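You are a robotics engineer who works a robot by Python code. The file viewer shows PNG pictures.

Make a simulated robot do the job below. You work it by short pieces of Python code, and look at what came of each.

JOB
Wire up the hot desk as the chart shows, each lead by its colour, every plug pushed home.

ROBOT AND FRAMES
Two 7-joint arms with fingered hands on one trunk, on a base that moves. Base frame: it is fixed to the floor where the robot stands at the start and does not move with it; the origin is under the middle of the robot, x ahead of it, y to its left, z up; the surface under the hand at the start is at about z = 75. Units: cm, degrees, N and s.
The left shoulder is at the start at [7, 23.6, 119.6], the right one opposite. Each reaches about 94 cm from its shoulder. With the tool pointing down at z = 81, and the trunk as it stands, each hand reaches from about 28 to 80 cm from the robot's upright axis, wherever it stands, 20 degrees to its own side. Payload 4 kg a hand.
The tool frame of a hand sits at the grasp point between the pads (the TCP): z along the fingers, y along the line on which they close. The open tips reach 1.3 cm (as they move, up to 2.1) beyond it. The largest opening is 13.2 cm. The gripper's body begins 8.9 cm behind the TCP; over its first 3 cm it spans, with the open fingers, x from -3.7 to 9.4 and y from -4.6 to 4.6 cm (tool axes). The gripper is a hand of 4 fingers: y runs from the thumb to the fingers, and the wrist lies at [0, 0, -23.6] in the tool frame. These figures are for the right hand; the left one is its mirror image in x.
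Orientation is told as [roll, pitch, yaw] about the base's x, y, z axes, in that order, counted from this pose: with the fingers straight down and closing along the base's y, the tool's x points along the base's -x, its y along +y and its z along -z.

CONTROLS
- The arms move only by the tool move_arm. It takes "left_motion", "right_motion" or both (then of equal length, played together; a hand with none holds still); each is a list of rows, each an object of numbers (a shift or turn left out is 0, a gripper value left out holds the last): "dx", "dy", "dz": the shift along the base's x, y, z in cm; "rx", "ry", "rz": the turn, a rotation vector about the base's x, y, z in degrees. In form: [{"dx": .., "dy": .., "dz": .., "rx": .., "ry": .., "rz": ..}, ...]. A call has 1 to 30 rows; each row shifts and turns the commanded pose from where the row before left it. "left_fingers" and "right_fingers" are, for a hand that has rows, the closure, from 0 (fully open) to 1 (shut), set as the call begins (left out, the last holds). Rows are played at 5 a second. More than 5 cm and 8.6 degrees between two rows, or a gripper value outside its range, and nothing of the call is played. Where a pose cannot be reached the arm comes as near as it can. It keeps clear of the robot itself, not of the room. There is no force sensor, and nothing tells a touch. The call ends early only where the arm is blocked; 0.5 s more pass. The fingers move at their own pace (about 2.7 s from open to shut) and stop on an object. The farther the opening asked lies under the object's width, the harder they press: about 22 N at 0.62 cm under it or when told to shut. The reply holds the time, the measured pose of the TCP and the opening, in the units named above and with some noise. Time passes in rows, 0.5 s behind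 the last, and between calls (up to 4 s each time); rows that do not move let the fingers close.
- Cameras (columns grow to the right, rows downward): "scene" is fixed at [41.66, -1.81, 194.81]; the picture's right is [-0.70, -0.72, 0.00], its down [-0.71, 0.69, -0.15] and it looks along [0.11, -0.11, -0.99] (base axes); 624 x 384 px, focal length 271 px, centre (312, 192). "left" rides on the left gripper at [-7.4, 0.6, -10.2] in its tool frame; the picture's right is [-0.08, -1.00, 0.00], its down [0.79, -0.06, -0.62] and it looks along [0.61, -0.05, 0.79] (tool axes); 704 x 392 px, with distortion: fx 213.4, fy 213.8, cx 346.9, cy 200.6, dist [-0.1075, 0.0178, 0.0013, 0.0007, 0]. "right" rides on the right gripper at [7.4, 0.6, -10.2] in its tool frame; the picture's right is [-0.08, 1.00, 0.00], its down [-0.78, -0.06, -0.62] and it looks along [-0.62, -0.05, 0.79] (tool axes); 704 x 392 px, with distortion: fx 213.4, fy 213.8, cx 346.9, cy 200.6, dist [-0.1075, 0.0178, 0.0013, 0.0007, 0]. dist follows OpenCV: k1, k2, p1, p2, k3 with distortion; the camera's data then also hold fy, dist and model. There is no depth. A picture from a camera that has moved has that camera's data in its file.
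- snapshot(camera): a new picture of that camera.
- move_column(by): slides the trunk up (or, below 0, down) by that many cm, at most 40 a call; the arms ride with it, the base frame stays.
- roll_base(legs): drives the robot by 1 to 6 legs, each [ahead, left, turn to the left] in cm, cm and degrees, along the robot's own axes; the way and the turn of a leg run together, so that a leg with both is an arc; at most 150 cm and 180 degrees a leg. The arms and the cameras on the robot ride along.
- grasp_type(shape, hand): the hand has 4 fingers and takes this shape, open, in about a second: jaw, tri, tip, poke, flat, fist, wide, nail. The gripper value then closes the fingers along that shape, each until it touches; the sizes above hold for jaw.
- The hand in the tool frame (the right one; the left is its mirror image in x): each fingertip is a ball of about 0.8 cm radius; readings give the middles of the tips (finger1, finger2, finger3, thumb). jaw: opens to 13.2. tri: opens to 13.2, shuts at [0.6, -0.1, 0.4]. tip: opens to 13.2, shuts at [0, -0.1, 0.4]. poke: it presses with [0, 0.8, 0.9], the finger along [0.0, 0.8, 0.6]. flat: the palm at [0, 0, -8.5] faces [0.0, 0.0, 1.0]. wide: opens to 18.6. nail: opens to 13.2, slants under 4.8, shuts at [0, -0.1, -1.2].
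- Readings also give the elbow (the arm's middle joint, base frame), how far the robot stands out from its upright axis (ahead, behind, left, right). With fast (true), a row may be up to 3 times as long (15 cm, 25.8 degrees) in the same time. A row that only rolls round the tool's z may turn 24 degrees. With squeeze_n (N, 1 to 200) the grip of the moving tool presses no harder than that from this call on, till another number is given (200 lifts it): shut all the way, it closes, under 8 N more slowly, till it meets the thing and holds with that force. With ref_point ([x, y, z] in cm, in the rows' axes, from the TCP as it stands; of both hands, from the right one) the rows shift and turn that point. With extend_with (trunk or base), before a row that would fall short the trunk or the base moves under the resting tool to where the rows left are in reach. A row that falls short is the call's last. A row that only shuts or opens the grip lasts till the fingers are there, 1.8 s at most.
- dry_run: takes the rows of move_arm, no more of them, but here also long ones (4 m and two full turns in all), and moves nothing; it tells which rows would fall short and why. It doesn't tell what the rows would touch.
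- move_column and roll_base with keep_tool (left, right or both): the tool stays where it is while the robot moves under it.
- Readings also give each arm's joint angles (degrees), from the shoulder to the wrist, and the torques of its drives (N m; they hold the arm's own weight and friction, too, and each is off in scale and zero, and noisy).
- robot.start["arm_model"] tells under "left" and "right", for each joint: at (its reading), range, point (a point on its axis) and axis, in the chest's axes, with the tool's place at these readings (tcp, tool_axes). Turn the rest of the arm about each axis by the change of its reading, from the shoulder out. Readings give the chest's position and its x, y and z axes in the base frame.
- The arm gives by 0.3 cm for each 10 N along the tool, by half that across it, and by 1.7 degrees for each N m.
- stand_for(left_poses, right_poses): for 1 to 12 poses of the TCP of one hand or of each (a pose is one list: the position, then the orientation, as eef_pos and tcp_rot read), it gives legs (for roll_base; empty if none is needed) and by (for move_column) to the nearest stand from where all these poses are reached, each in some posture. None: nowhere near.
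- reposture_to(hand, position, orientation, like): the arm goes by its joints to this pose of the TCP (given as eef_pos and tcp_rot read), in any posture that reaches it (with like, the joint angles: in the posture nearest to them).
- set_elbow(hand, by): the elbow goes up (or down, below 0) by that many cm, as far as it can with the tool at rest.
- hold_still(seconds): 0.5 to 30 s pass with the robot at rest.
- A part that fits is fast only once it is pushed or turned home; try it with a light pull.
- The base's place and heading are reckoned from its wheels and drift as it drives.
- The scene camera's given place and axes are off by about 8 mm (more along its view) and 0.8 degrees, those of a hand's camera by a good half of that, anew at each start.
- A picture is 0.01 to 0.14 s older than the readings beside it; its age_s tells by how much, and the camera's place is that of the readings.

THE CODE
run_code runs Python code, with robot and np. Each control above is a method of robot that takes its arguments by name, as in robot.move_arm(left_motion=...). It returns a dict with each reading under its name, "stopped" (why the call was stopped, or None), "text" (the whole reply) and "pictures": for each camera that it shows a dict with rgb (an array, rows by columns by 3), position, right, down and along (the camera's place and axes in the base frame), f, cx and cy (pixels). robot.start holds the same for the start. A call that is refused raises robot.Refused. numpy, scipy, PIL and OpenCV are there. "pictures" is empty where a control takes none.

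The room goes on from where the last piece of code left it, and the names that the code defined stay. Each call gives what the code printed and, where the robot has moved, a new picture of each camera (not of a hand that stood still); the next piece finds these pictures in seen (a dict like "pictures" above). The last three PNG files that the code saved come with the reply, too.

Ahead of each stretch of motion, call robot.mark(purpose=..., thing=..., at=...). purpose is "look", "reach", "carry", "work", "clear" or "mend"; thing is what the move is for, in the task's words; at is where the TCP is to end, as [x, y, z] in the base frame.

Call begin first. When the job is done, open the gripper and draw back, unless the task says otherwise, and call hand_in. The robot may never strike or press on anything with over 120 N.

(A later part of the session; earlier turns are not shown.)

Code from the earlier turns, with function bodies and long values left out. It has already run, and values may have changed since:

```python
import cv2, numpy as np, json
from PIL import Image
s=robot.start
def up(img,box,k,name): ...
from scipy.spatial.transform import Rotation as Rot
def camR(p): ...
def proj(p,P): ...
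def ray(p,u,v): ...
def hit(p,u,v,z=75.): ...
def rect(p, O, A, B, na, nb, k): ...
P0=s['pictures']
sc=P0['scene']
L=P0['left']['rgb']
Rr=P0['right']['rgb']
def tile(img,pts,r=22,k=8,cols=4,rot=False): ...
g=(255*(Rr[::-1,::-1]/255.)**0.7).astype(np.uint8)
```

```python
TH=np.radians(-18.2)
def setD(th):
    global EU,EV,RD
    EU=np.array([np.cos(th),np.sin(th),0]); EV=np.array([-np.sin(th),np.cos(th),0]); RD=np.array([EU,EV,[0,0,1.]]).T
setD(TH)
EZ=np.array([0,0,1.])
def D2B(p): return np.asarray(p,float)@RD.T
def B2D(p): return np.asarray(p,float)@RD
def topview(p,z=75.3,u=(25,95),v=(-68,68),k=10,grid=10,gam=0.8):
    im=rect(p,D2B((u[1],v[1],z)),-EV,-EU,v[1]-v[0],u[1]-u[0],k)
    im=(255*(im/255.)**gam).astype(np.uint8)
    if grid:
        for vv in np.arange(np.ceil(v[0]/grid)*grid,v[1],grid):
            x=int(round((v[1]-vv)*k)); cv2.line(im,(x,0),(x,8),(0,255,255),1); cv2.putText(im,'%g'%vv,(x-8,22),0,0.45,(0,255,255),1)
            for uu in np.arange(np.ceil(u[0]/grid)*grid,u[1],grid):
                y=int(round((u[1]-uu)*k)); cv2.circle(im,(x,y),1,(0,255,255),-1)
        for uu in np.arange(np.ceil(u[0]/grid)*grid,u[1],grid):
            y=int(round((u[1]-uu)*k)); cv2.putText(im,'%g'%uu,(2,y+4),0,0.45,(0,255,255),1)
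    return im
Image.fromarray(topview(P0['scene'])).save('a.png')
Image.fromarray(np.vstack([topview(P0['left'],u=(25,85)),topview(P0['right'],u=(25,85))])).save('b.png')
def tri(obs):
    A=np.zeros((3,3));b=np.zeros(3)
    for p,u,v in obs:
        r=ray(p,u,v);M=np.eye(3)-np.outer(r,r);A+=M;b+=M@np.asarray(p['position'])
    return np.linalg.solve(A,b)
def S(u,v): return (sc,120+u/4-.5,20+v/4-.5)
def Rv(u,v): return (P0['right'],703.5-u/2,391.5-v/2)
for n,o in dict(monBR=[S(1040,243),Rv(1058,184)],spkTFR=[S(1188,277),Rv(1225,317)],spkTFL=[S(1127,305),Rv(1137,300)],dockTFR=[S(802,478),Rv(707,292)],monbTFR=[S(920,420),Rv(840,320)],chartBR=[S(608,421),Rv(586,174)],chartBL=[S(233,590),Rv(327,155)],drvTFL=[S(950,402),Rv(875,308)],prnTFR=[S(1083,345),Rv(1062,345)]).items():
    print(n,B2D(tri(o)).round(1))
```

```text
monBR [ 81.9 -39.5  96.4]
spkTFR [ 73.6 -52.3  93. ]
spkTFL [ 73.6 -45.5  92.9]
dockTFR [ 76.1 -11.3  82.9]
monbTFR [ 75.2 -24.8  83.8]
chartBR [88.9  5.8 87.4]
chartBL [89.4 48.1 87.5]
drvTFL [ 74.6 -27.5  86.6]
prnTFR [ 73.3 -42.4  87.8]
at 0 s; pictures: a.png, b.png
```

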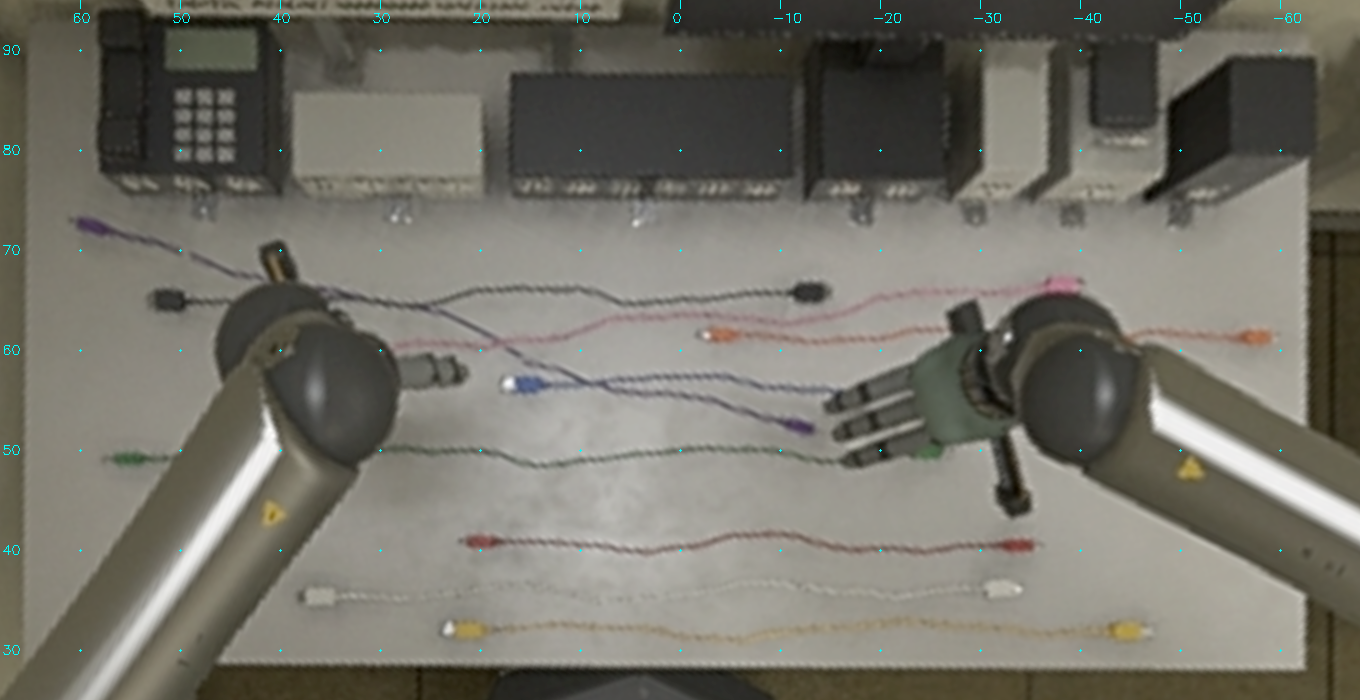

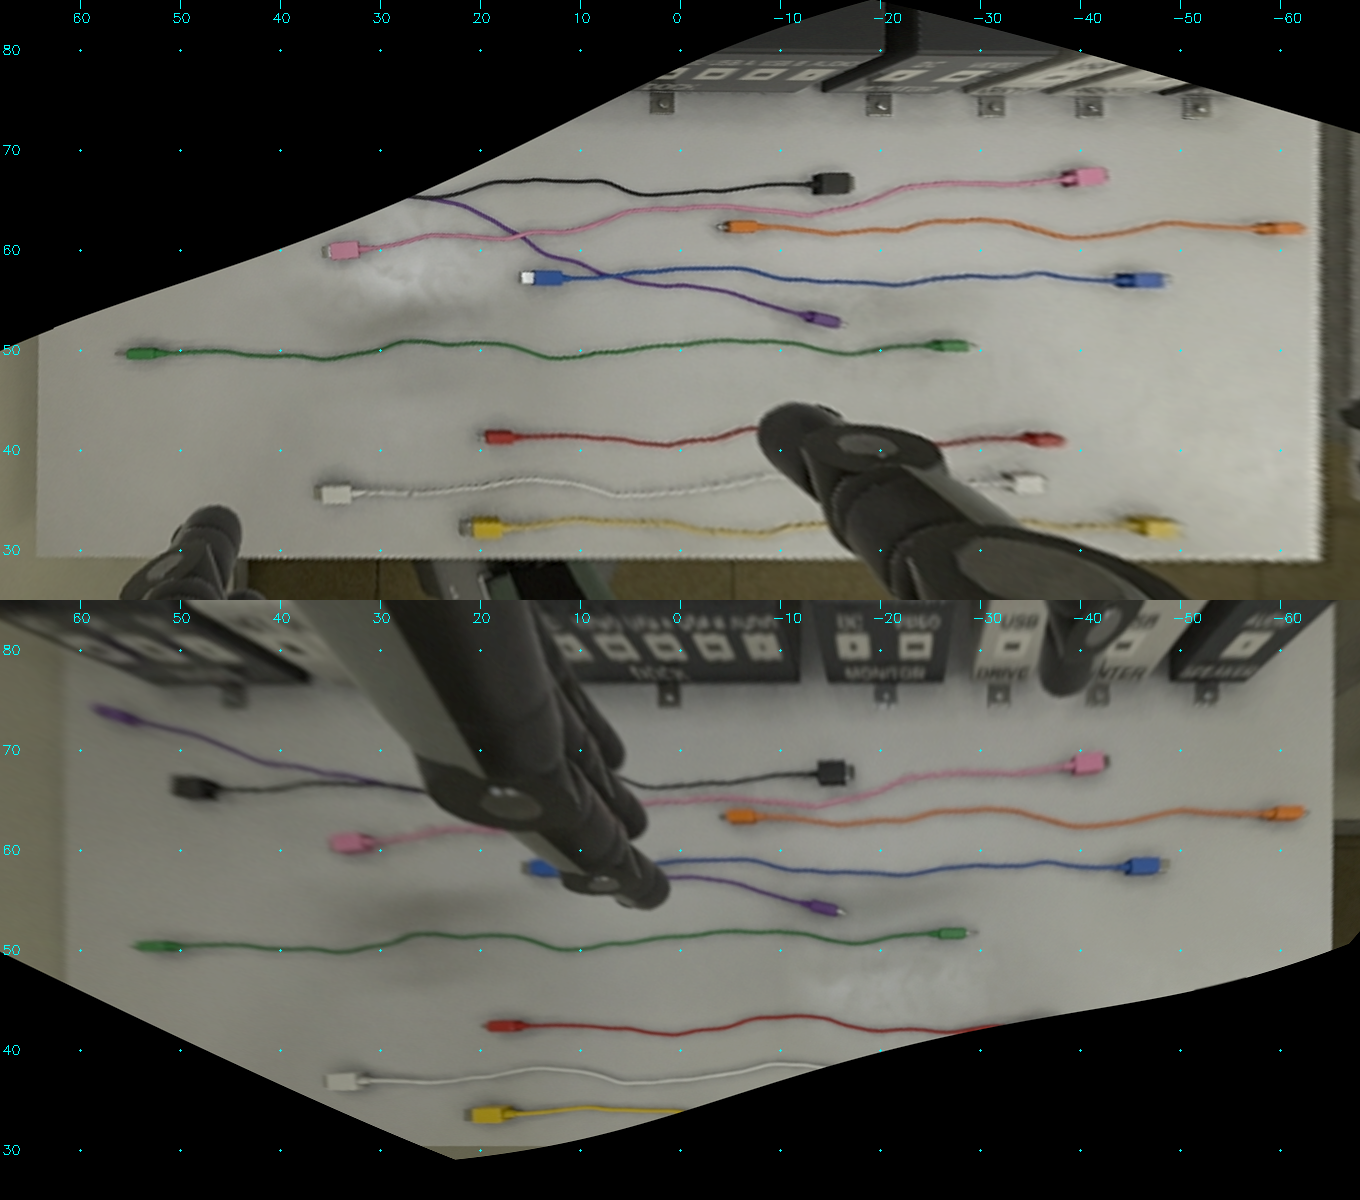

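```python
from scipy.optimize import least_squares
AM=s['arm_model']
def fk(h,q):
    m=AM[h]; R=np.eye(3); t=np.zeros(3); pts=[]
    for i in range(7):
        a=np.array(m['axis'][i]); a/=np.linalg.norm(a); p=np.array(m['point'][i])
        pts.append(R@p+t)
        Ri=Rot.from_rotvec(a*np.radians(q[i]-m['at'][i])).as_matrix()
        t=R@(p-Ri@p)+t; R=R@Ri
    return R@np.array(m['tcp'])+t, R@np.array(m['tool_axes']).T, pts
def handR_D(h,psi,al):
    psi=np.radians(psi);al=np.radians(al)
    f=np.array([np.cos(psi),np.sin(psi),0]); z=f*np.sin(al)-EZ*np.cos(al); x=f*np.cos(al)+EZ*np.sin(al)
    if h=='right': x=-x
    return np.array([x,np.cross(z,x),z]).T
def ik(h,p,R,q0):
    rg=np.array(AM[h]['range']); mid=rg.mean(1); hw=(rg[:,1]-rg[:,0])/2
    def f(q):
        a,b,_=fk(h,q); return np.r_[(a-p),Rot.from_matrix(b@R.T).as_rotvec()*30,0.15*((q-mid)/hw)**3]
    r=least_squares(f,np.clip(q0,rg[:,0]+1,rg[:,1]-1),bounds=(rg[:,0],rg[:,1]))
    return r.x,np.linalg.norm(r.fun[:6])
qL=np.array(AM['left']['at']);qR=np.array(AM['right']['at'])
for h,q in (('left',qL),('right',qR)):
    pts=fk(h,q)[2]; print(h,np.linalg.norm(pts[3]-pts[1]),np.linalg.norm(pts[5]-pts[3]))
tests=[('left',(72.5,57,76),100),('left',(32,19,76),90),('left',(36,34,76),90),('left',(62,-6,76),90),('left',(60,-5,76),-90),('left',(40,0,76),-90),('left',(73,50,78.5),0),('left',(73,12,78.5),0),('left',(73,-10,78.5),0),
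('right',(67,-41,76),-90),('right',(62,-60,76),-90),('right',(53,-14,76),-100),('right',(36,-34,76),-90),('right',(40,-10,76),-90),('right',(60,0,76),90),('right',(73,-53,78.5),0),('right',(73,-5,78.5),0),('right',(73,12,78.5),0),('right',(73,29,78.5),0)]
for fw,hz in ((0,119.5),(8,119.5),(12,119.5)):
    print('--',fw,hz)
    for h,p,psi in tests:
        q,e=ik(h,np.array(p)-np.array([fw,0,hz]),handR_D(h,psi,25),qL+[0,0,0,0,0,0,150] if h=='left' else qR)
        print(h,p,psi,round(e,2),q.round(0),(fk(h,q)[2][3]+[fw,0,hz]).round(0))
```

```text
left 34.88213296230608 30.395623040168136
right 34.87698094732398 32.044556480001404
-- 0 119.5
left (72.5, 57, 76) 100 6.14 [  80.   18. -147.   14.  -58.   27.  115.] [ 39.  33. 111.]
left (32, 19, 76) 90 8.31 [  86.   27. -117.  115.  -84.   -9.  172.] [ 39.  37. 116.]
left (36, 34, 76) 90 0.82 [  93.   43. -126.  123.  -84.  -20.  172.] [ 34.  45. 119.]
left (62, -6, 76) 90 6.69 [  82.  -23. -114.   30.  -84.   -1.  144.] [ 37.   7. 114.]
left (60, -5, 76) -90 0.0 [  79.   11. -100.   64.  -55.   10.  -36.] [ 41.  28. 112.]
left (40, 0, 76) -90 0.0 [ 72.  34. -98. 114. -54. -14. -18.] [ 36.  41. 110.]
left (73, 50, 78.5) 0 0.0 [ 74.  45. -84.  43. -54.  -2.  -4.] [ 32.  46. 113.]
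left (73, 12, 78.5) 0 0.0 [ 78.  18. -92.  62. -60. -24.  38.] [ 40.  31. 113.]
left (73, -10, 78.5) 0 0.96 [  83.  -23. -123.   24.  -54.    4.   57.] [ 37.   8. 114.]
right (67, -41, 76) -90 10.75 [-66. 147.  26.  86. -48.   5. 138.] [ 35. -41. 129.]
right (62, -60, 76) -90 6.72 [-66. 147.   3.  76. -32.  13. 133.] [ 35. -42. 129.]
right (53, -14, 76) -100 16.35 [-66. 147.  45. 113. -58.   3. 172.] [ 35. -40. 130.]
right (36, -34, 76) -90 2.93 [-66. 147.  26. 128. -59. -14. 172.] [ 35. -41. 129.]
right (40, -10, 76) -90 16.34 [-66. 147.  46. 127. -58.  -2. 172.] [ 35. -40. 130.]
right (60, 0, 76) 90 14.37 [-66. 147.  38. 107. -16.  11. -14.] [ 35. -41. 130.]
right (73, -53, 78.5) 0 5.65 [-66. 146.   0.  71.   0.  15.  56.] [ 34. -43. 128.]
right (73, -5, 78.5) 0 17.38 [-66. 147.  42. 103. -28.  -9.  63.] [ 35. -41. 130.]
right (73, 12, 78.5) 0 28.07 [-66. 147.  49. 109. -27. -11.  67.] [ 35. -40. 130.]
right (73, 29, 78.5) 0 40.22 [-66. 147.  54. 113. -24. -11.  69.] [ 35. -40. 130.]
-- 8 119.5
left (72.5, 57, 76) 100 0.82 [  79.   20. -147.   16.  -64.   28.  112.] [ 47.  34. 111.]
left (32, 19, 76) 90 11.91 [  77.   41. -112.  128.  -84.  -20.  172.] [ 42.  44. 112.]
left (36, 34, 76) 90 3.65 [  90.   53. -127.  134.  -84.  -27.  172.] [ 37.  50. 118.]
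left (62, -6, 76) 90 3.71 [  86.  -23. -121.   47.  -84.    9.  160.] [ 45.   8. 116.]
left (60, -5, 76) -90 0.0 [ 77.  20. -98.  86. -54.  -1. -26.] [ 47.  33. 112.]
left (40, 0, 76) -90 0.0 [ 68.  36. -99. 127. -56. -25. -11.] [ 42.  41. 108.]
left (73, 50, 78.5) 0 0.0 [ 69.  62. -81.  72. -53.  -9.   5.] [ 32.  53. 113.]
left (73, 12, 78.5) 0 0.0 [  83.   26. -102.   86.  -61.  -26.   56.] [ 47.  36. 115.]
left (73, -10, 78.5) 0 0.0 [ 46. -10. -42.  61. -47. -81.  -2.] [41. 16. 98.]
right (67, -41, 76) -90 6.59 [-66. 147.  25.  93. -51.   2. 143.] [ 43. -41. 129.]
right (62, -60, 76) -90 2.43 [-66. 147.  -0.  83. -32.  10. 136.] [ 42. -42. 129.]
right (53, -14, 76) -100 14.97 [-66. 147.  44. 118. -59.   3. 172.] [ 43. -41. 130.]
right (36, -34, 76) -90 3.51 [  90.   53. -127.  134.  -84.  -27.  172.] [ 37. -50. 118.]
right (40, -10, 76) -90 17.01 [-66. 147.  42. 133. -54.  -4. 172.] [ 43. -41. 130.]
right (60, 0, 76) 90 11.4 [-66. 147.  37. 115. -16.   7. -13.] [ 43. -41. 130.]
right (73, -53, 78.5) 0 0.63 [-66. 141.   0.  76.   0.  13.  51.] [ 40. -45. 128.]
right (73, -5, 78.5) 0 14.1 [-66. 147.  43. 110. -31. -14.  68.] [ 43. -41. 130.]
right (73, 12, 78.5) 0 25.33 [-66. 147.  50. 115. -29. -14.  71.] [ 43. -40. 130.]
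right (73, 29, 78.5) 0 37.85 [-66. 147.  55. 118. -26. -13.  72.] [ 43. -40. 130.]
-- 12 119.5
left (72.5, 57, 76) 100 0.0 [  80.   35. -106.   33.  -76.  -11.  102.] [ 48.  41. 113.]
left (32, 19, 76) 90 13.28 [  69.   49. -109.  136.  -84.  -29.  172.] [ 42.  48. 110.]
left (36, 34, 76) 90 4.75 [  87.   59. -128.  139.  -84.  -32.  172.] [ 39.  52. 117.]
left (62, -6, 76) 90 2.65 [  88.  -23. -122.   55.  -84.   11.  167.] [ 49.   8. 117.]
left (60, -5, 76) -90 0.0 [ 76.  22. -98.  95. -54.  -5. -22.] [ 51.  34. 111.]
left (40, 0, 76) -90 0.0 [  66.   35. -100.  132.  -56.  -30.   -8.] [ 46.  41. 107.]
left (73, 50, 78.5) 0 0.0 [ 65.  69. -78.  83. -52. -12.   8.] [ 33.  55. 114.]
left (73, 12, 78.5) 0 0.0 [  86.   28. -106.   95.  -62.  -28.   64.] [ 51.  37. 116.]
left (73, -10, 78.5) 0 0.0 [  82.   -7. -103.   65.  -68.  -26.   71.] [ 52.  16. 114.]
right (67, -41, 76) -90 4.78 [-66. 147.  24.  97. -52.   0. 146.] [ 47. -41. 129.]
right (62, -60, 76) -90 0.56 [-66. 146.  -1.  86. -32.   7. 137.] [ 46. -43. 129.]
right (53, -14, 76) -100 14.89 [-66. 147.  43. 121. -58.   3. 172.] [ 47. -41. 130.]
right (36, -34, 76) -90 4.6 [  87.   59. -128.  139.  -84.  -33.  172.] [ 38. -52. 117.]
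right (40, -10, 76) -90 17.75 [-66. 147.  39. 137. -51.  -7. 172.] [ 47. -41. 130.]
right (60, 0, 76) 90 10.27 [-66. 147.  36. 119. -16.   4. -12.] [ 47. -41. 130.]
right (73, -53, 78.5) 0 0.0 [-63. 127.  13.  83. -15.   8.  35.] [ 39. -51. 127.]
right (73, -5, 78.5) 0 12.82 [-66. 147.  43. 114. -33. -16.  70.] [ 47. -41. 130.]
right (73, 12, 78.5) 0 24.27 [-66. 147.  50. 118. -30. -15.  73.] [ 47. -40. 130.]
right (73, 29, 78.5) 0 36.92 [-66. 147.  55. 121. -27. -14.  74.] [ 47. -40. 130.]
at 0 s; pictures: none, as the robot has not moved
```

```python
import time
def rodr(a,t):
    K=np.array([[0,-a[2],a[1]],[a[2],0,-a[0]],[-a[1],a[0],0]]); return np.eye(3)+np.sin(t)*K+(1-np.cos(t))*K@K
MD={h:dict(ax=np.array(AM[h]['axis'])/np.linalg.norm(AM[h]['axis'],axis=1)[:,None],pt=np.array(AM[h]['point']),at=np.array(AM[h]['at']),tcp=np.array(AM[h]['tcp']),R=Rot.from_matrix(np.array(AM[h]['tool_axes']).T).as_matrix()) for h in AM}
RG=np.array(AM['left']['range'])
def fkJ(h,q):
    m=MD[h];R=np.eye(3);t=np.zeros(3);pts=[];axs=[]
    for i in range(7):
        a=m['ax'][i];p=m['pt'][i];pts.append(R@p+t);axs.append(R@a)
        Ri=rodr(a,np.radians(q[i]-m['at'][i]));t=R@(p-Ri@p)+t;R=R@Ri
    P=R@m['tcp']+t;pts=np.array(pts);axs=np.array(axs)
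    J=np.vstack([np.cross(axs,P-pts).T,30*axs.T])
    return P,R@m['R'],pts,J
def ik2(h,p,R,q0,it=80,mg=4):
    q=np.array(q0,float);mid=RG.mean(1);hw=(RG[:,1]-RG[:,0])/2
    for k in range(it):
        a,b,pts,J=fkJ(h,q)
        e=np.r_[p-a,30*cv2.Rodrigues(R@b.T)[0].ravel()]
        n=np.linalg.norm(e)
        if n>10:e*=10/n
        W=np.ones(7)
        g=-0.08*((q-mid)/hw)**5*(k<it-15)
        for _ in range(3):
            Jw=J*W;Jp=W[:,None]*Jw.T@np.linalg.inv(Jw@Jw.T+1.0*np.eye(6))
            dq=np.degrees(Jp@e+(np.eye(7)-Jp@J)@(g*W))
            bad=((q+dq>RG[:,1]-mg)&(dq>0)&(q>RG[:,1]-mg-.01))|((q+dq<RG[:,0]+mg)&(dq<0)&(q<RG[:,0]+mg+.01))
            if not bad.any():break
            W[bad]=0
        q=np.clip(q+dq,RG[:,0]+mg,RG[:,1]-mg)
    return q,n,pts
rng=np.random.default_rng(0)
def ikall(h,p,R,n=12):
    out=[]
    for i in range(n):
        q0=np.array([rng.uniform(20,130),rng.uniform(0,70),rng.uniform(-130,-30),80,rng.uniform(-70,70),rng.uniform(-90,90),rng.uniform(-150,150)])
        q,e,pts=ik2(h,p,R,q0)
        if e<0.1 and not any(np.abs(q-o[0]).max()<35 for o in out): out.append((q,pts[3]))
    return out
t=time.time()
for fw,hz in ((10,119.5),):
  for al in (25,):
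    print('--',fw,hz,al)
    for h,p,psi in tests[:9]+[('left',(41,18,76),90),('left',(57,13,76),90),('left',(60,34,76),90),('left',(50,54,76),90)]:
        o=ikall(h,np.array(p)-np.array([fw,0,hz]),handR_D(h,psi,al))
        print(h,p,psi)
        for q,e in o: print('     ',q.round(0),(e+[fw,0,hz]).round(0))
print(time.time()-t)
print(np.round(fkJ('left',[0,0,0,0,0,0,0])[2],1),fkJ('left',[0]*7)[0])
```

```text
-- 10 119.5 25
left (72.5, 57, 76) 100
      [  80.   23. -131.   17.  -70.   14.  104.] [ 49.  35. 112.]
      [ 46.  22. -12.  43.  46. -89. -44.] [42. 36. 99.]
      [ 40.  27.  -6.  53.  -7. -93.   3.] [39. 39. 98.]
      [ 68.  32. -49.  18. -70. -56.  70.] [ 46.  40. 110.]
left (32, 19, 76) 90
      [  94.   -4. -133.  137.  -73.   -9. -133.] [ 51.  19. 120.]
left (36, 34, 76) 90
      [  96.   34. -141.  140.  -79.  -27. -164.] [ 46.  42. 120.]
left (62, -6, 76) 90
left (60, -5, 76) -90
      [ 73.  21. -94.  90. -57.  -5. -26.] [ 49.  33. 110.]
left (40, 0, 76) -90
      [ 60.  36. -91. 129. -62. -29. -11.] [ 42.  42. 104.]
      [  -5.    9.  -47.  129.   65. -111.  168.] [16. 27. 85.]
left (73, 50, 78.5) 0
      [ 61.  65. -71.  77. -55. -13.   4.] [ 32.  54. 112.]
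      [ 31.   8.  44.  79. -46. -89. -88.] [36. 31. 92.]
left (73, 12, 78.5) 0
      [  86.   27. -107.   91.  -60.  -26.   61.] [ 49.  37. 116.]
      [ 23.  -1.  -9.  93. -49. -91. -33.] [33. 23. 89.]
      [  24.    2.  -31.   92.   55.  -91. -114.] [34. 23. 89.]
left (73, -10, 78.5) 0
      [  82.   -8. -102.   60.  -67.  -25.   67.] [ 50.  16. 114.]
      [ 35. -14. -47.  70.  32. -86. -74.] [37. 13. 94.]
      [ 45.  -9. -42.  64. -56. -82.   8.] [42. 16. 97.]
      [ 37. -10. -42.  72. -16. -87. -31.] [39. 16. 94.]
left (41, 18, 76) 90
      [ 100.    3. -134.  125.  -71.   -4. -153.] [ 51.  23. 123.]
left (57, 13, 76) 90
left (60, 34, 76) 90
      [  93.   33. -124.   95.  -80.  -12.  153.] [ 47.  41. 120.]
left (50, 54, 76) 90
      [  83.   72. -109.  105.  -80.  -29.  126.] [ 30.  56. 117.]
      [-61. 127.  14. 109. -54. -15. 137.] [ 37.  51. 127.]
      [  -8.   36.    2.  110.   39. -107.  -35.] [16. 44. 91.]
2.7650980949401855
[[  6.6  16.4   0. ]
 [  6.6  23.7   0. ]
 [  6.6  23.7 -10.4]
 [  9.9  23.6 -34.7]
 [  6.8  23.6 -62.7]
 [  6.8  23.6 -70.6]
 [  6.8  23.6 -76.1]] [  6.90458148  23.56730819 -94.21068438]
at 0 s; pictures: none, as the robot has not moved
```

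```python
R0=np.diag([-1.,1,-1])
def rpy2R(r): return Rot.from_euler('xyz',r,degrees=True).as_matrix()@R0
def R2rpy(R): return Rot.from_matrix(R@R0.T).as_euler('xyz',degrees=True)
def row(p0,Ra,p1,Rb):
    d=np.asarray(p1,float)-p0; rv=Rot.from_matrix(Rb@Ra.T).as_rotvec(degrees=True)
    return dict(dx=float(d[0]),dy=float(d[1]),dz=float(d[2]),rx=float(rv[0]),ry=float(rv[1]),rz=float(rv[2]))
def dry(h,poses,st=None):
    st=st or s
    p=np.array(st[h+'_eef_pos']);R=rpy2R(st[h+'_tcp_rot']);rows=[]
    for (p1,R1) in poses:
        rows.append(row(p,R,p1,R1));p=np.array(p1,float);R=R1
    return robot.dry_run(**{h+'_motion':rows})
fw=10
def V(h,u,v,z,psi,al=25): return (np.array([u-fw,v,z],float),handR_D(h,psi,al))
r=dry('left',[V('left',60,30,95,90),V('left',60,34,76,90),V('left',60,30,84,80),V('left',65,-5,80,0),V('left',73,-5,78.5,0)])
print(r)
r=dry('right',[V('right',60,-35,95,-45),V('right',67,-41,76,-90),V('right',65,-41,84,-80),V('right',65,-42,80,0),V('right',73,-42,78.5,0)])
print(r['text'])
```

```text
{'stopped': None, 'text': 'left hand would fall short: row 1, 2, 3, 4, 5 (row 1: joint 3, 7 at its end (1 is at the shoulder); short by 7.4 cm and 26.0 degrees; another posture of the arm reaches the last pose; with extend_with the robot looks for a place from which the rows are in reach)\nleft fingertips at the last pose, as now bent (base frame): [[61.0, -12.3, 77.1], [63.1, -12.3, 78.0], [65.2, -12.3, 79.0], [63.0, 2.7, 78.2]]', 'left hand would fall short': 'row 1, 2, 3, 4, 5 (row 1: joint 3, 7 at its end (1 is at the shoulder); short by 7.4 cm and 26.0 degrees; another posture of the arm reaches the last pose; with extend_with the robot looks for a place from which the rows are in reach)', 'left fingertips at the last pose, as now bent (base frame)': [[61.0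, -12.3, 77.1], [63.1, -12.3, 78.0], [65.2, -12.3, 79.0], [63.0, 2.7, 78.2]], 'pictures': {}}
right hand would fall short: row 2, 3 (row 2: joint 1, 2 at its end (1 is at the shoulder); short by 7.1 cm and 16.0 degrees; another posture of the arm reaches the last pose; with extend_with the robot looks for a place from which the rows are in reach)
right fingertips at the last pose, as now bent (base frame): [[61.0, -34.5, 77.2], [63.1, -34.5, 78.2], [65.1, -34.5, 79.2], [63.0, -49.4, 78.3]]
at 0 s; pictures: scene
```

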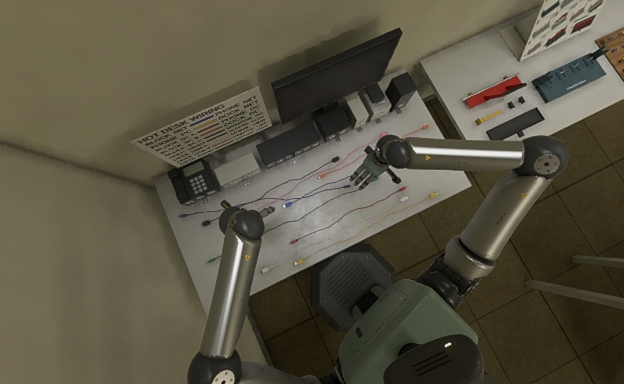

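```python
def ik3(h,p,R,q0,ez,it=60):
    # IK with elbow height, no limits
    q=np.array(q0,float)
    for k in range(it):
        a,b,pts,J=fkJ(h,q)
        axs=J[3:].T/30
        Je=np.zeros(7);Je[:3]=np.cross(axs[:3],pts[3]-pts[:3])[:,2]
        e=np.r_[p-a,30*cv2.Rodrigues(R@b.T)[0].ravel(),0.3*(ez-pts[3][2])]
        n=np.linalg.norm(e[:6]);m=np.linalg.norm(e)
        if m<0.01:break
        if m>6:e*=6/m
        JJ=np.vstack([J,0.3*Je]);q=q+np.degrees(JJ.T@np.linalg.solve(JJ@JJ.T+0.3*np.eye(7),e))
    return q,n,pts[3]
fw=10
for hz in (119.5,126):
 for al in (22,):
  for ez in (-12,-20,-26):
    print('--',hz,al,ez)
    for p,psi in [((73,50,78.5),0),((73,12,78.5),0),((73,-5,78.5),0),((72.5,57,76),100),((62,60,76),90),((67,41,76),90),((60,34,76),90),((50,54,76),90),((36,34,76),90),((32,19,76),90),((41,18,76),90),((57,13,76),90),((60,-5,76),-90),((45,-15,76),-90)]:
        q=np.array([40,20,-20,85,-20,-85,-30.])
        for ps in np.linspace(0,psi,4):
            q,e,el=ik3('left',np.array(p)-[fw,0,hz],handR_D('left',ps,al),q,ez)
        mg=np.minimum(q-RG[:,0],RG[:,1]-q)
        print(p,psi,round(e,1),q.round(0),'margin',mg.min().round(0),'j',mg.argmin()+1,(el+[fw,0,hz]).round(0))
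```

```text
-- 119.5 22 -12
(73, 50, 78.5) 0 0.0 [ 47.  58. -43.  71. -68. -23.  -5.] margin 16.0 j 5 [ 33.  52. 107.]
(73, 12, 78.5) 0 0.0 [ 67.  27. -75.  85. -77. -38.  48.] margin 7.0 j 5 [ 47.  37. 108.]
(73, -5, 78.5) 0 0.0 [ 68.   1. -76.  63. -78. -44.  52.] margin 6.0 j 5 [ 49.  21. 107.]
(72.5, 57, 76) 100 0.0 [ 61.  33. -28.  26. -66. -70.  60.] margin 18.0 j 5 [ 44.  42. 108.]
(62, 60, 76) 90 0.0 [ 49.  57. -47.  65. -87. -44.  89.] margin -3.0 j 5 [ 34.  51. 108.]
(67, 41, 76) 90 0.0 [ 63.  39. -66.  67. -99. -41. 120.] margin -15.0 j 5 [ 43.  43. 108.]
(60, 34, 76) 90 0.0 [  63.   40.  -76.   89. -106.  -34.  145.] margin -22.0 j 5 [ 43.  44. 108.]
(50, 54, 76) 90 0.0 [ 26.  68. -35. 101. -98. -41. 117.] margin -14.0 j 5 [ 25.  55. 108.]
(36, 34, 76) 90 0.0 [  59.   53.  -94.  139. -111.  -32.  190.] margin -27.0 j 5 [ 36.  50. 108.]
(32, 19, 76) 90 0.0 [  71.   14. -112.  138. -105.  -17.  224.] margin -52.0 j 7 [ 49.  29. 108.]
(41, 18, 76) 90 0.0 [  70.   21. -100.  124. -109.  -18.  202.] margin -30.0 j 7 [ 48.  33. 108.]
(57, 13, 76) 90 0.0 [  69.   12.  -87.   84. -109.  -25.  170.] margin -25.0 j 5 [ 49.  28. 108.]
(60, -5, 76) -90 0.0 [  59.  -40.  -80.  -43. -235. -197.   83.] margin -151.0 j 5 [ 38.  -1. 107.]
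(45, -15, 76) -90 0.0 [ 70.   7. -97. 104. -63. -22.  -1.] margin 21.0 j 5 [ 49.  25. 108.]
-- 119.5 22 -20
(73, 50, 78.5) 0 0.0 [ 34.  41.  -0.  66. -81. -49. -22.] margin 3.0 j 5 [ 34.  46. 100.]
(73, 12, 78.5) 0 0.0 [ 49.  19. -44.  81. -90. -58.  37.] margin -6.0 j 5 [44. 33. 99.]
(73, -5, 78.5) 0 0.0 [ 50.  -5. -42.  62. -80. -74.  29.] margin 4.0 j 5 [ 45.  19. 100.]
(72.5, 57, 76) 100 0.0 [ 43.  28.  -1.  48. -31. -92.  22.] margin 23.0 j 6 [ 40.  40. 100.]
(62, 60, 76) 90 0.0 [  35.   39.    3.   58. -101.  -81.   77.] margin -17.0 j 5 [ 35.  46. 100.]
(67, 41, 76) 90 1.8 [  48.   24.  -22.   56. -122.  -76.  119.] margin -38.0 j 5 [ 44.  34. 100.]
(60, 34, 76) 90 0.0 [  46.   30.  -43.   82. -131.  -53.  151.] margin -47.0 j 5 [ 41.  39. 100.]
(50, 54, 76) 90 0.0 [  15.   52.   -7.   96. -119.  -55.  118.] margin -35.0 j 5 [ 25.  51. 100.]
(36, 34, 76) 90 0.0 [  32.   49.  -61.  139. -132.  -35.  191.] margin -48.0 j 5 [ 31.  48. 100.]
(32, 19, 76) 90 0.0 [  54.   18.  -96.  137. -125.  -20.  225.] margin -53.0 j 7 [ 44.  32. 100.]
(41, 18, 76) 90 0.0 [  52.   21.  -81.  122. -129.  -25.  204.] margin -45.0 j 5 [ 44.  33. 100.]
(57, 13, 76) 90 0.0 [  52.    5.  -59.   76. -136.  -48.  178.] margin -52.0 j 5 [ 45.  24. 100.]
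(60, -5, 76) -90 0.0 [ 51.  14. -58.  83. -84. -27. -38.] margin 0.0 j 5 [ 45.  30. 100.]
(45, -15, 76) -90 0.0 [  -6.  -56.   13.   96. -104. -123.  -95.] margin -33.0 j 2 [18. -5. 99.]
-- 119.5 22 -26
(73, 50, 78.5) 0 0.0 [ 35.  14.  42.  71. -68. -89. -65.] margin 16.0 j 5 [37. 34. 94.]
(73, 12, 78.5) 0 0.3 [  37.    1.  -10.   76. -105.  -86.   24.] margin -21.0 j 5 [40. 22. 94.]
(73, -5, 78.5) 0 0.0 [ 36.  -8. -30.  74. -44. -90. -15.] margin 15.0 j 2 [39. 17. 94.]
(72.5, 57, 76) 100 2.2 [ 36.  26.  -8.  59.  34. -95. -33.] margin 20.0 j 6 [37. 40. 96.]
(62, 60, 76) 90 0.0 [  27.   26.   28.   70.  -74. -101.   37.] margin 10.0 j 5 [33. 40. 94.]
(67, 41, 76) 90 10.5 [  42.    4.   17.   51. -145. -110.  118.] margin -61.0 j 5 [39. 36. 95.]
(60, 34, 76) 90 0.0 [  33.  -20.   18.   88. -250.  -37.  232.] margin -166.0 j 5 [37. 13. 94.]
(50, 54, 76) 90 0.0 [  20.   33.    8.   89. -160.  -70.  142.] margin -76.0 j 5 [30. 43. 94.]
(36, 34, 76) 90 0.0 [  17.   40.  -41.  138. -151.  -37.  193.] margin -67.0 j 5 [27. 44. 94.]
(32, 19, 76) 90 0.0 [  39.   18.  -82.  136. -142.  -23.  226.] margin -58.0 j 5 [39. 31. 94.]
(41, 18, 76) 90 0.0 [  38.   16.  -66.  120. -148.  -30.  209.] margin -64.0 j 5 [39. 31. 94.]
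(57, 13, 76) 90 0.0 [  19.  -37.   23.   89.  -93. -152.   74.] margin -37.0 j 6 [29.  4. 94.]
(60, -5, 76) -90 0.0 [  17.  -37.   19.   88.  -64. -111. -126.] margin -14.0 j 2 [28.  3. 94.]
(45, -15, 76) -90 0.0 [ 39.   1. -60.  98. -94. -45. -15.] margin -10.0 j 5 [40. 22. 94.]
-- 126 22 -12
(73, 50, 78.5) 0 0.0 [ 51.  58. -60.  66. -55. -16.  -5.] margin 29.0 j 5 [ 34.  52. 114.]
(73, 12, 78.5) 0 0.0 [ 68.  26. -89.  80. -62. -34.  45.] margin 22.0 j 5 [ 47.  36. 114.]
(73, -5, 78.5) 0 0.0 [ 70.  -0. -91.  59. -64. -35.  52.] margin 20.0 j 5 [ 49.  20. 114.]
(72.5, 57, 76) 100 0.0 [ 63.  28. -38.   9. -48. -58.  48.] margin 7.0 j 4 [ 46.  38. 114.]
(62, 60, 76) 90 0.0 [ 53.  56. -66.  60. -73. -35.  88.] margin 11.0 j 5 [ 35.  51. 114.]
(67, 41, 76) 90 0.0 [ 65.  37. -83.  62. -83. -33. 116.] margin 1.0 j 5 [ 44.  42. 114.]
(60, 34, 76) 90 0.0 [ 65.  38. -90.  84. -90. -32. 140.] margin -6.0 j 5 [ 43.  43. 114.]
(50, 54, 76) 90 0.0 [ 31.  68. -52.  95. -81. -41. 111.] margin 3.0 j 5 [ 26.  55. 114.]
(36, 34, 76) 90 0.0 [  63.   51. -109.  129.  -95.  -41.  181.] margin -11.0 j 5 [ 38.  49. 114.]
(32, 19, 76) 90 0.0 [  73.   11. -126.  128.  -90.  -25.  217.] margin -45.0 j 7 [ 49.  28. 114.]
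(41, 18, 76) 90 0.0 [  71.   18. -113.  115.  -94.  -24.  196.] margin -24.0 j 7 [ 48.  32. 114.]
(57, 13, 76) 90 0.0 [  71.   10. -101.   78.  -94.  -23.  165.] margin -10.0 j 5 [ 49.  27. 114.]
(60, -5, 76) -90 0.0 [ 70.  17. -99.  82. -53.  -6. -30.] margin 31.0 j 5 [ 49.  31. 114.]
(45, -15, 76) -90 0.0 [  71.    4. -110.   98.  -48.  -20.   -5.] margin 27.0 j 2 [ 49.  23. 114.]
-- 126 22 -20
(73, 50, 78.5) 0 0.0 [ 32.  44. -13.  63. -66. -39. -26.] margin 18.0 j 5 [ 33.  47. 106.]
(73, 12, 78.5) 0 0.0 [ 50.  23. -58.  78. -70. -52.  28.] margin 14.0 j 5 [ 43.  35. 106.]
(73, -5, 78.5) 0 0.0 [ 52.  -1. -58.  59. -63. -62.  25.] margin 21.0 j 5 [ 45.  21. 106.]
(72.5, 57, 76) 100 0.0 [ 44.  27.  -8.  37. -20. -81.  17.] margin 34.0 j 6 [ 41.  39. 106.]
(62, 60, 76) 90 0.0 [ 31.  45. -14.  58. -76. -66.  66.] margin 8.0 j 5 [ 32.  48. 106.]
(67, 41, 76) 90 0.0 [ 45.  29. -34.  56. -95. -68. 102.] margin -11.0 j 5 [ 41.  39. 106.]
(60, 34, 76) 90 0.0 [  45.   33.  -54.   78. -109.  -54.  137.] margin -25.0 j 5 [ 40.  40. 106.]
(50, 54, 76) 90 0.0 [ 11.  54. -14.  91. -97. -57. 104.] margin -13.0 j 5 [ 24.  51. 106.]
(36, 34, 76) 90 0.0 [  10.   59.  -76.  130.   71. -109.    5.] margin 6.0 j 6 [ 21.  52. 106.]
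(32, 19, 76) 90 0.0 [  56.   25. -137.  128.   90. -128.   37.] margin -13.0 j 6 [ 42.  36. 106.]
(41, 18, 76) 90 0.0 [  53.   22.  -92.  112. -115.  -34.  196.] margin -31.0 j 5 [ 43.  34. 106.]
(57, 13, 76) 90 0.0 [  53.    8.  -71.   70. -116.  -48.  164.] margin -32.0 j 5 [ 45.  26. 106.]
(60, -5, 76) -90 0.0 [ 52.  16. -70.  78. -70. -23. -44.] margin 14.0 j 5 [ 44.  30. 106.]
(45, -15, 76) -90 0.0 [ 55.   8. -89.  95. -63. -31. -17.] margin 21.0 j 5 [ 45.  25. 106.]
-- 126 22 -26
(73, 50, 78.5) 0 0.0 [ 27.  26.  22.  63. -64. -66. -54.] margin 20.0 j 5 [ 33.  40. 100.]
(73, 12, 78.5) 0 0.0 [ 36.  15. -32.  78. -70. -69.   9.] margin 14.0 j 5 [ 39.  31. 100.]
(73, -5, 78.5) 0 0.0 [ 37.  -4. -40.  67. -38. -79. -13.] margin 19.0 j 2 [ 39.  19. 100.]
(72.5, 57, 76) 100 4.1 [ 37.  22.  -9.  47.  39. -85. -36.] margin 30.0 j 6 [ 37.  39. 102.]
(62, 60, 76) 90 0.0 [ 21.  32.  13.  66. -55. -85.  32.] margin 29.0 j 5 [ 30.  43. 100.]
(67, 41, 76) 90 0.0 [  34.   16.    5.   59.  -89. -101.   76.] margin -5.0 j 5 [ 38.  33. 100.]
(60, 34, 76) 90 0.0 [  36.    8.  -23.   58. -194.  -84.  207.] margin -110.0 j 5 [ 40.  28. 100.]
(50, 54, 76) 90 0.0 [  10.   39.    6.   86. -116.  -73.  104.] margin -32.0 j 5 [ 24.  46. 100.]
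(36, 34, 76) 90 0.0 [ -29.   38.  -18.  132.   13. -104.   21.] margin 11.0 j 6 [  6.  44. 100.]
(32, 19, 76) 90 0.0 [  24.   41.  -96.  130.   46. -119.   45.] margin -4.0 j 6 [ 28.  44. 100.]
(41, 18, 76) 90 0.0 [  38.   19.  -74.  109. -135.  -43.  201.] margin -51.0 j 5 [ 38.  32. 100.]
(57, 13, 76) 90 0.0 [  34.  -14.  -36.   55. -209.  -74.  245.] margin -125.0 j 5 [ 38.  14. 100.]
(60, -5, 76) -90 0.0 [ 38.   7. -42.  74. -83. -43. -57.] margin 1.0 j 5 [ 40.  26. 100.]
(45, -15, 76) -90 0.0 [ 40.   6. -71.  93. -74. -43. -27.] margin 10.0 j 5 [ 40.  25. 100.]
at 0 s; pictures: none, as the robot has not moved
```

```python
cases=[((73,50,78.5),0),((73,12,78.5),0),((73,-5,78.5),0),((72.5,57,76),105),((62,60,76),90),((65,49,76),90),((67,41,76),90),((60,34,76),90),((50,54,76),90),((57,46,76),90),((36,34,76),90),((41,36,76),90),((32,47,76),90),((50,27,76),90),((41,18,76),90),((57,13,76),90)]
def best(p,psi,al,fw,hz,lat=0):
    res=[]
    for ez in (-16,-12,-8,-4,0,4,8,12):
        q=np.array([80,30,-100,85,-55,-20,50.])
        for ps in np.linspace(0,psi,4):
            q,e,el=ik3('left',np.array(p)-[fw,lat,hz],handR_D('left',ps,al),q,ez,it=30)
        mg=np.minimum(q-RG[:,0],RG[:,1]-q)
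        if e<0.2:res.append((mg.min(),ez,mg.argmin()+1,q))
    return max(res,key=lambda r:r[0]) if res else (-99,0,0,np.zeros(7))
t=time.time()
for fw,hz,al in ((12,119.5,15),(12,119.5,22),(12,128,15),(12,128,22),(14,134,22)):
    print('--',fw,hz,al)
    print(' | '.join('%s %d: %d(e%d j%d)'%(p[:2],psi,*best(p,psi,al,fw,hz)[:3]) for p,psi in cases))
print(time.time()-t)
```

```text
-- 12 119.5 15
(73, 50) 0: 28(e0 j3) | (73, 12) 0: 22(e0 j5) | (73, -5) 0: 18(e0 j2) | (72.5, 57) 105: 19(e-16 j5) | (62, 60) 90: 19(e0 j5) | (65, 49) 90: 15(e0 j5) | (67, 41) 90: 12(e0 j5) | (60, 34) 90: 12(e4 j3) | (50, 54) 90: 14(e0 j5) | (57, 46) 90: 11(e0 j5) | (36, 34) 90: -6(e0 j7) | (41, 36) 90: 6(e0 j7) | (32, 47) 90: 5(e0 j4) | (50, 27) 90: 0(e0 j7) | (41, 18) 90: -29(e-12 j7) | (57, 13) 90: -2(e-4 j5)
-- 12 119.5 22
(73, 50) 0: 31(e-4 j5) | (73, 12) 0: 26(e0 j5) | (73, -5) 0: 20(e0 j2) | (72.5, 57) 105: 18(e-16 j5) | (62, 60) 90: 18(e0 j5) | (65, 49) 90: 12(e0 j5) | (67, 41) 90: 9(e0 j5) | (60, 34) 90: 10(e4 j3) | (50, 54) 90: 10(e0 j5) | (57, 46) 90: 7(e0 j5) | (36, 34) 90: -22(e0 j7) | (41, 36) 90: -7(e0 j7) | (32, 47) 90: 3(e0 j4) | (50, 27) 90: -7(e-4 j5) | (41, 18) 90: -34(e-12 j7) | (57, 13) 90: -6(e0 j7)
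-- 12 128 15
(73, 50) 0: 32(e-8 j5) | (73, 12) 0: 26(e-4 j3) | (73, -5) 0: 17(e-8 j2) | (72.5, 57) 105: 19(e-16 j4) | (62, 60) 90: 21(e-8 j5) | (65, 49) 90: 19(e-4 j3) | (67, 41) 90: 18(e-4 j3) | (60, 34) 90: 19(e-4 j5) | (50, 54) 90: 25(e-4 j5) | (57, 46) 90: 22(e-4 j5) | (36, 34) 90: 5(e-8 j7) | (41, 36) 90: 11(e-8 j5) | (32, 47) 90: 11(e-12 j5) | (50, 27) 90: 7(e-8 j7) | (41, 18) 90: -18(e-16 j7) | (57, 13) 90: 3(e-8 j7)
-- 12 128 22
(73, 50) 0: 41(e-8 j5) | (73, 12) 0: 30(e-8 j5) | (73, -5) 0: 21(e-12 j5) | (72.5, 57) 105: 20(e-16 j4) | (62, 60) 90: 20(e-8 j5) | (65, 49) 90: 15(e-4 j3) | (67, 41) 90: 14(e-4 j3) | (60, 34) 90: 16(e-4 j5) | (50, 54) 90: 15(e-8 j5) | (57, 46) 90: 19(e-4 j5) | (36, 34) 90: -12(e-8 j7) | (41, 36) 90: 2(e-8 j7) | (32, 47) 90: 12(e-4 j3) | (50, 27) 90: 0(e-8 j7) | (41, 18) 90: -25(e-16 j7) | (57, 13) 90: 0(e-8 j7)
-- 14 134 22
(73, 50) 0: 46(e-12 j5) | (73, 12) 0: 37(e-12 j5) | (73, -5) 0: 22(e-16 j2) | (72.5, 57) 105: 4(e-16 j4) | (62, 60) 90: 27(e-12 j5) | (65, 49) 90: 20(e-12 j5) | (67, 41) 90: 17(e-12 j5) | (60, 34) 90: 15(e-8 j3) | (50, 54) 90: 30(e-8 j5) | (57, 46) 90: 21(e-8 j3) | (36, 34) 90: 0(e-16 j7) | (41, 36) 90: 8(e-12 j7) | (32, 47) 90: 25(e-12 j4) | (50, 27) 90: 2(e-12 j7) | (41, 18) 90: -22(e-16 j7) | (57, 13) 90: 1(e-12 j7)
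7.3932716846466064
at 0 s; pictures: none, as the robot has not moved
```

```python
import os; print(os.cpu_count())
def marg(h,p,psi,al,st):
    fw,lat,hd,hz=st
    c,sn=np.cos(np.radians(hd)),np.sin(np.radians(hd))
    d=np.array(p,float)-[fw,lat,hz]; d=np.array([c*d[0]+sn*d[1],-sn*d[0]+c*d[1],d[2]]); psi=psi-hd
    if h=='right': d[1]*=-1; psi=-psi
    q=np.array([80,30,-100,85,-55,-20,50.+psi*.9])
    q,e,pts=ik2('left',d,handR_D('left',psi,al),q,it=40,mg=0)
    if e>0.15: return -1
    return int(np.minimum(q-RG[:,0],RG[:,1]-q).min())
jobs=[('pinkR',(67,-41),-88,-42),('blackR',(66.5,-15),-90,-23),('orL',(62,-6),90,24),('orR',(64,-26),-85,8),('purR',(53,-14.5),-103,-17.5),('blueL',(57,13),90,33.5),('purL',(70,48),105,19.5),('blackL',(65,39),90,4),('pinkL',(60,34),95,-5),('blueR',(58,-22),-90,50),('greenR',(50,-27),-90,-53),('greenL',(50,54),90,-9.5),('redL',(41,18),90,29),('redR',(52,-18),-110,41),('whR',(37,-34.5),-90,-32),('whL',(36,34),90,0),('yelL',(32,19),90,12.5),('yelR',(36,-39),-100,45)]
t=time.time()
sts=[(14,16,0,128),(14,10,-10,128),(14,0,-20,128),(14,-3,0,128),(16,-5,15,128),(16,-12,25,128),(10,0,18,126)]
print(sts)
for n,p,psi,v in jobs:
    print('%7s'%n,' | '.join(' '.join('%s%3d/%3d'%(h[0],marg(h,(*p,76),psi,20,st),marg(h,(73,v,78.5),0,20,st)) for h in ('left','right')) for st in sts))
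print(time.time()-t)
```

```text
2
[(14, 16, 0, 128), (14, 10, -10, 128), (14, 0, -20, 128), (14, -3, 0, 128), (16, -5, 15, 128), (16, -12, 25, 128), (10, 0, 18, 126)]
  pinkR l -1/ -1 r 20/ 42 | l -1/ -1 r 15/ 38 | l -1/ -1 r 11/ 34 | l -1/ -1 r  9/ 38 | l -1/ -1 r 10/ 41 | l -1/ -1 r  9/ 32 | l -1/ -1 r 12/ 43
 blackR l -1/ -1 r  6/ 38 | l 15/ -1 r  3/ 33 | l 32/ 16 r  0/ 28 | l 24/  0 r  1/ 28 | l  7/ -1 r  0/ 30 | l  2/ -1 r -1/ 27 | l -1/ -1 r  3/ 32
    orL l -1/ 22 r 31/ 18 | l -1/ 26 r 28/ -1 | l -1/ 36 r 24/ -1 | l  0/ 32 r 30/ -1 | l -1/ 30 r 35/  2 | l -1/ 31 r 35/  3 | l -1/ 28 r 34/ 10
    orR l -1/ 18 r 11/ 22 | l -1/ 19 r  8/ 21 | l 31/ 24 r  4/ -1 | l  7/ 24 r  4/ 12 | l -1/ 24 r  4/ 15 | l -1/ 27 r -1/ 14 | l -1/ 14 r  5/ 17
   purR l -1/ -1 r  0/ 35 | l 22/ -1 r -1/ 30 | l 31/ 16 r -1/ 26 | l 26/  5 r -1/ 25 | l 19/ -1 r -1/ 25 | l 18/ -1 r -1/ 21 | l  2/ -1 r -1/ 28
  blueL l  0/ 27 r 30/  1 | l -1/ 33 r 26/ -1 | l -1/ 40 r  5/ -1 | l  0/ 37 r 24/ -1 | l  2/ 34 r 30/ -1 | l  2/ 33 r 31/ -1 | l  0/ 30 r 30/ -1
   purL l  4/ 21 r -1/ 19 | l  7/ 23 r -1/  1 | l 15/ 33 r -1/ -1 | l 12/ 30 r -1/ -1 | l 14/ 28 r -1/  8 | l -1/ 30 r -1/  6 | l -1/ 26 r -1/ 17
 blackL l  3/ 10 r  4/ 24 | l  6/ 18 r -1/ 22 | l 14/ 21 r -1/  0 | l 10/ 22 r -1/ 19 | l 10/ 23 r -1/ 15 | l 14/ 23 r -1/ 14 | l  8/  8 r -1/ 18
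  pinkL l  2/ -1 r 19/ 29 | l  3/ 17 r -1/ 25 | l  9/ 17 r -1/ 12 | l  6/ 19 r -1/ 20 | l  6/ 13 r -1/ 18 | l  9/ 11 r -1/ 15 | l  4/ -1 r 11/ 21
  blueR l -1/ 36 r  7/ -1 | l  7/ 43 r  5/ -1 | l 31/ 43 r  2/ -1 | l 19/ 41 r  3/ -1 | l  5/ 37 r -1/ -1 | l  5/  0 r -1/ -1 | l -1/ 33 r  2/ -1
 greenR l -1/ -1 r  9/ 20 | l  0/ -1 r  5/ 29 | l 29/ -1 r  4/ 35 | l 13/ -1 r -1/ 41 | l  2/ -1 r -1/ 45 | l  4/ -1 r -1/ 40 | l -1/ -1 r -1/ 46
 greenL l  6/ -1 r -1/ 31 | l 16/ 10 r -1/ 27 | l 34/ 16 r -1/ 19 | l 23/ 19 r -1/ 22 | l 19/  6 r -1/ 20 | l 22/  4 r -1/ 17 | l 12/ -1 r -1/ 23
   redL l -1/ 25 r 25/  8 | l -1/ 29 r 24/ -1 | l -1/ 37 r  7/ -1 | l -1/ 35 r 17/ -1 | l -1/ 32 r 24/ -1 | l  1/ 33 r 24/ -1 | l -1/ 29 r 26/  4
   redR l -1/ 31 r  0/ -1 | l 15/ 38 r -1/ -1 | l 29/ 45 r -1/ -1 | l 24/ 39 r -1/ -1 | l 12/ 36 r -1/ -1 | l 12/ 34 r -1/ -1 | l -1/ 32 r -1/ -1
    whR l -1/ -1 r 22/ 40 | l -1/ -1 r  9/ 36 | l 11/  3 r  3/ 31 | l  1/ -1 r -1/ 33 | l  0/ -1 r -1/ 36 | l  1/ -1 r -1/ 30 | l -1/ -1 r  0/ 38
    whL l -1/  2 r 20/ 26 | l -1/ 17 r  5/ 24 | l  0/ 19 r -1/  4 | l  2/ 21 r -1/ 19 | l  2/ 21 r  0/ 16 | l  7/ 18 r -1/ 14 | l  3/  0 r 12/ 19
   yelL l -1/ 19 r 18/ 21 | l -1/ 20 r 21/ 14 | l -1/ 27 r  6/ -1 | l -1/ 26 r 12/  3 | l -1/ 26 r 17/ 15 | l -1/ 28 r 14/ 14 | l -1/ 20 r 21/ 17
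   yelR l -1/ 33 r 27/ -1 | l -1/ 40 r 12/ -1 | l  4/ 44 r  3/ -1 | l -1/ 40 r -1/ -1 | l -1/ 36 r -1/ -1 | l  0/ 23 r -1/ -1 | l -1/ 32 r  7/ -1
3.9128925800323486
at 0 s; pictures: none, as the robot has not moved
```

```python
def tp(c,x,y,rot):  # tile px -> picture px
    x=(x+.5)/8-.5;y=(y+.5)/8-.5
    return (c[0]+21-x,c[1]+21-y) if rot else (c[0]-22+x,c[1]-22+y)
pr=P0['right'];pl=P0['left']
def height(p,top,bot):
    b=hit(p,*bot,75.);r=ray(p,*top);o=np.array(p['position']);t=(b-o)[:2]@r[:2]/(r[:2]@r[:2]);return (o+t*r)[2]-75
c=(628,44);print('yellow h',height(pr,tp(c,262,143,1),tp(c,325,152,1)))
q=[B2D(hit(pr,*tp(c,*x,1),76.3)) for x in [(155,103),(262,143),(170,247),(55,203)]];print(np.round(q,2))
c=(669,95);print('white h',height(pr,tp(c,620-352,135,1),tp(c,665-352,150,1)))
q=[B2D(hit(pr,*tp(c,x[0]-352,x[1],1),76.1)) for x in [(510,113),(620,135),(512,237),(395,203)]];print(np.round(q,2))
c=(317,17);q=[B2D(hit(pl,*tp(c,x[0]-352,x[1],0),76.1)) for x in [(487,120),(628,162),(606,262),(465,215)]];print('pink',np.round(q,2))
c=(560,110);print('black h',height(pl,tp(c,185,472,0)[0:1]+(tp(c,185,472-352,0)[1],),tp(c,155,470-352,0)))
c=(186,40);q=[B2D(hit(pl,*tp(c,x[0],x[1],0),75.6)) for x in [(120,133),(252,168),(238,222),(108,183),(55,130)]];print('green',np.round(q,2))
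c=(359,153);q=[B2D(hit(pl,*tp(c,x[0]-1056,x[1]-352,0),75.6)) for x in [(1203,483),(1297,515),(1280,565),(1187,530)]];print('red',np.round(q,2))
```

```text
yellow h 1.1471688685177241
[[34.49 19.45 76.3 ]
 [34.52 16.89 76.3 ]
 [33.12 16.84 76.3 ]
 [33.13 19.46 76.3 ]]
white h 0.8352186397453636
[[37.79 34.08 76.1 ]
 [37.97 31.4  76.1 ]
 [36.24 31.02 76.1 ]
 [36.25 33.93 76.1 ]]
pink [[60.62 34.88 76.1 ]
 [60.96 32.17 76.1 ]
 [59.25 31.98 76.1 ]
 [58.99 34.78 76.1 ]]
black h 0.8243279784416018
green [[50.19 55.01 75.6 ]
 [50.44 52.2  75.6 ]
 [49.31 52.45 75.6 ]
 [49.16 55.27 75.6 ]
 [49.8  56.39 75.6 ]]
red [[42.18 19.57 75.6 ]
 [42.31 16.94 75.6 ]
 [40.83 16.73 75.6 ]
 [40.8  19.42 75.6 ]]
at 0 s; pictures: none, as the robot has not moved
```

```python
HIST=[]
ST=dict(s)
def upd(r):
    global ST
    for k,v in r.items():
        if k!='pictures': ST[k]=v
    if r.get('stopped'): print('STOPPED',r['stopped'])
    return r
def show(h=None):
    for hh in ([h] if h else ['left','right']):
        print(hh,'D',B2D(ST[hh+'_eef_pos']).round(2),'rpy',ST[hh+'_tcp_rot'],'w',ST[hh+'_grip_width'],'q',ST[hh+'_joint angles'],'el',B2D(ST[hh+'_elbow']).round(0))
def leg(dD,turn):
    d=D2B((dD[0],dD[1],0))[:2]; hd=np.radians(ST['robot x, y, heading'][2])
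    d=np.array([[np.cos(hd),np.sin(hd)],[-np.sin(hd),np.cos(hd)]])@d
    t=np.radians(turn)
    if abs(t)>1e-4:
        Vm=np.array([[np.sin(t),-(1-np.cos(t))],[1-np.cos(t),np.sin(t)]])/t; d=np.linalg.solve(Vm,d)
    return [float(d[0]),float(d[1]),float(turn)]
robot.mark(purpose='reach',thing="pink lead's right plug",at=D2B((67,-41,76)).tolist())
upd(robot.move_column(by=8.5))
r=upd(robot.roll_base(legs=[leg((14,17),-18.2)]))
print(r['text'])
show()
```

```text
clock: 3.9
left_eef_pos: [75.9, 1.62, 115.1]
left_tcp_rot: [0.1, 0.1, -18.5]
left_grip_width: 13.21
left_shape: jaw
left_fingertips: [[-2.29, 7.35, 0.48], [-0.01, 7.38, 0.5], [2.3, 7.35, 0.5], [0.04, -7.61, 0.4]]
left_joint angles: [125.6, 13.3, -113.8, 82.1, -81.1, 36.1, -115.8]
left_joint torques: [20.06, 4.08, 5.32, -5.09, -0.09, -0.08, -0.17]
left_elbow: [62.82, 27.85, 146.85]
right_eef_pos: [49.78, -34.74, 109.11]
right_tcp_rot: [0.1, 0.1, -18.6]
right_grip_width: 13.2
right_shape: jaw
right_fingertips: [[2.29, 7.41, 0.51], [-0.02, 7.36, 0.55], [-2.31, 7.44, 0.53], [-0.03, -7.5, 0.43]]
right_joint angles: [-24.5, 129.6, 27.5, 121.5, -67.2, 28.1, 55.2]
right_joint torques: [12.77, 8.65, 6.65, -4.06, 0.12, -0.18, -0.04]
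right_elbow: [21.79, -40.83, 148.07]
trunk travel left (down, up): [-76.0, 18.0]
robot x, y, heading: [19.22, 12.33, -18.4]
stands out: [67.1, 28.8, 36.5, 58.0]
chest position: [19.66, 11.77, 127.99]
chest axes: [[0.9481, -0.3179, -0.0039], [0.3179, 0.9481, 0.0007], [0.0035, -0.0019, 1.0]]
left D [ 71.6   25.25 115.1 ] rpy [0.1, 0.1, -18.5] w 13.21 q [125.6, 13.3, -113.8, 82.1, -81.1, 36.1, -115.8] el [ 51.  46. 147.]
right D [ 58.14 -17.45 109.11] rpy [0.1, 0.1, -18.6] w 13.2 q [-24.5, 129.6, 27.5, 121.5, -67.2, 28.1, 55.2] el [ 33. -32. 148.]
at 4 s; pictures: scene, right, left
```

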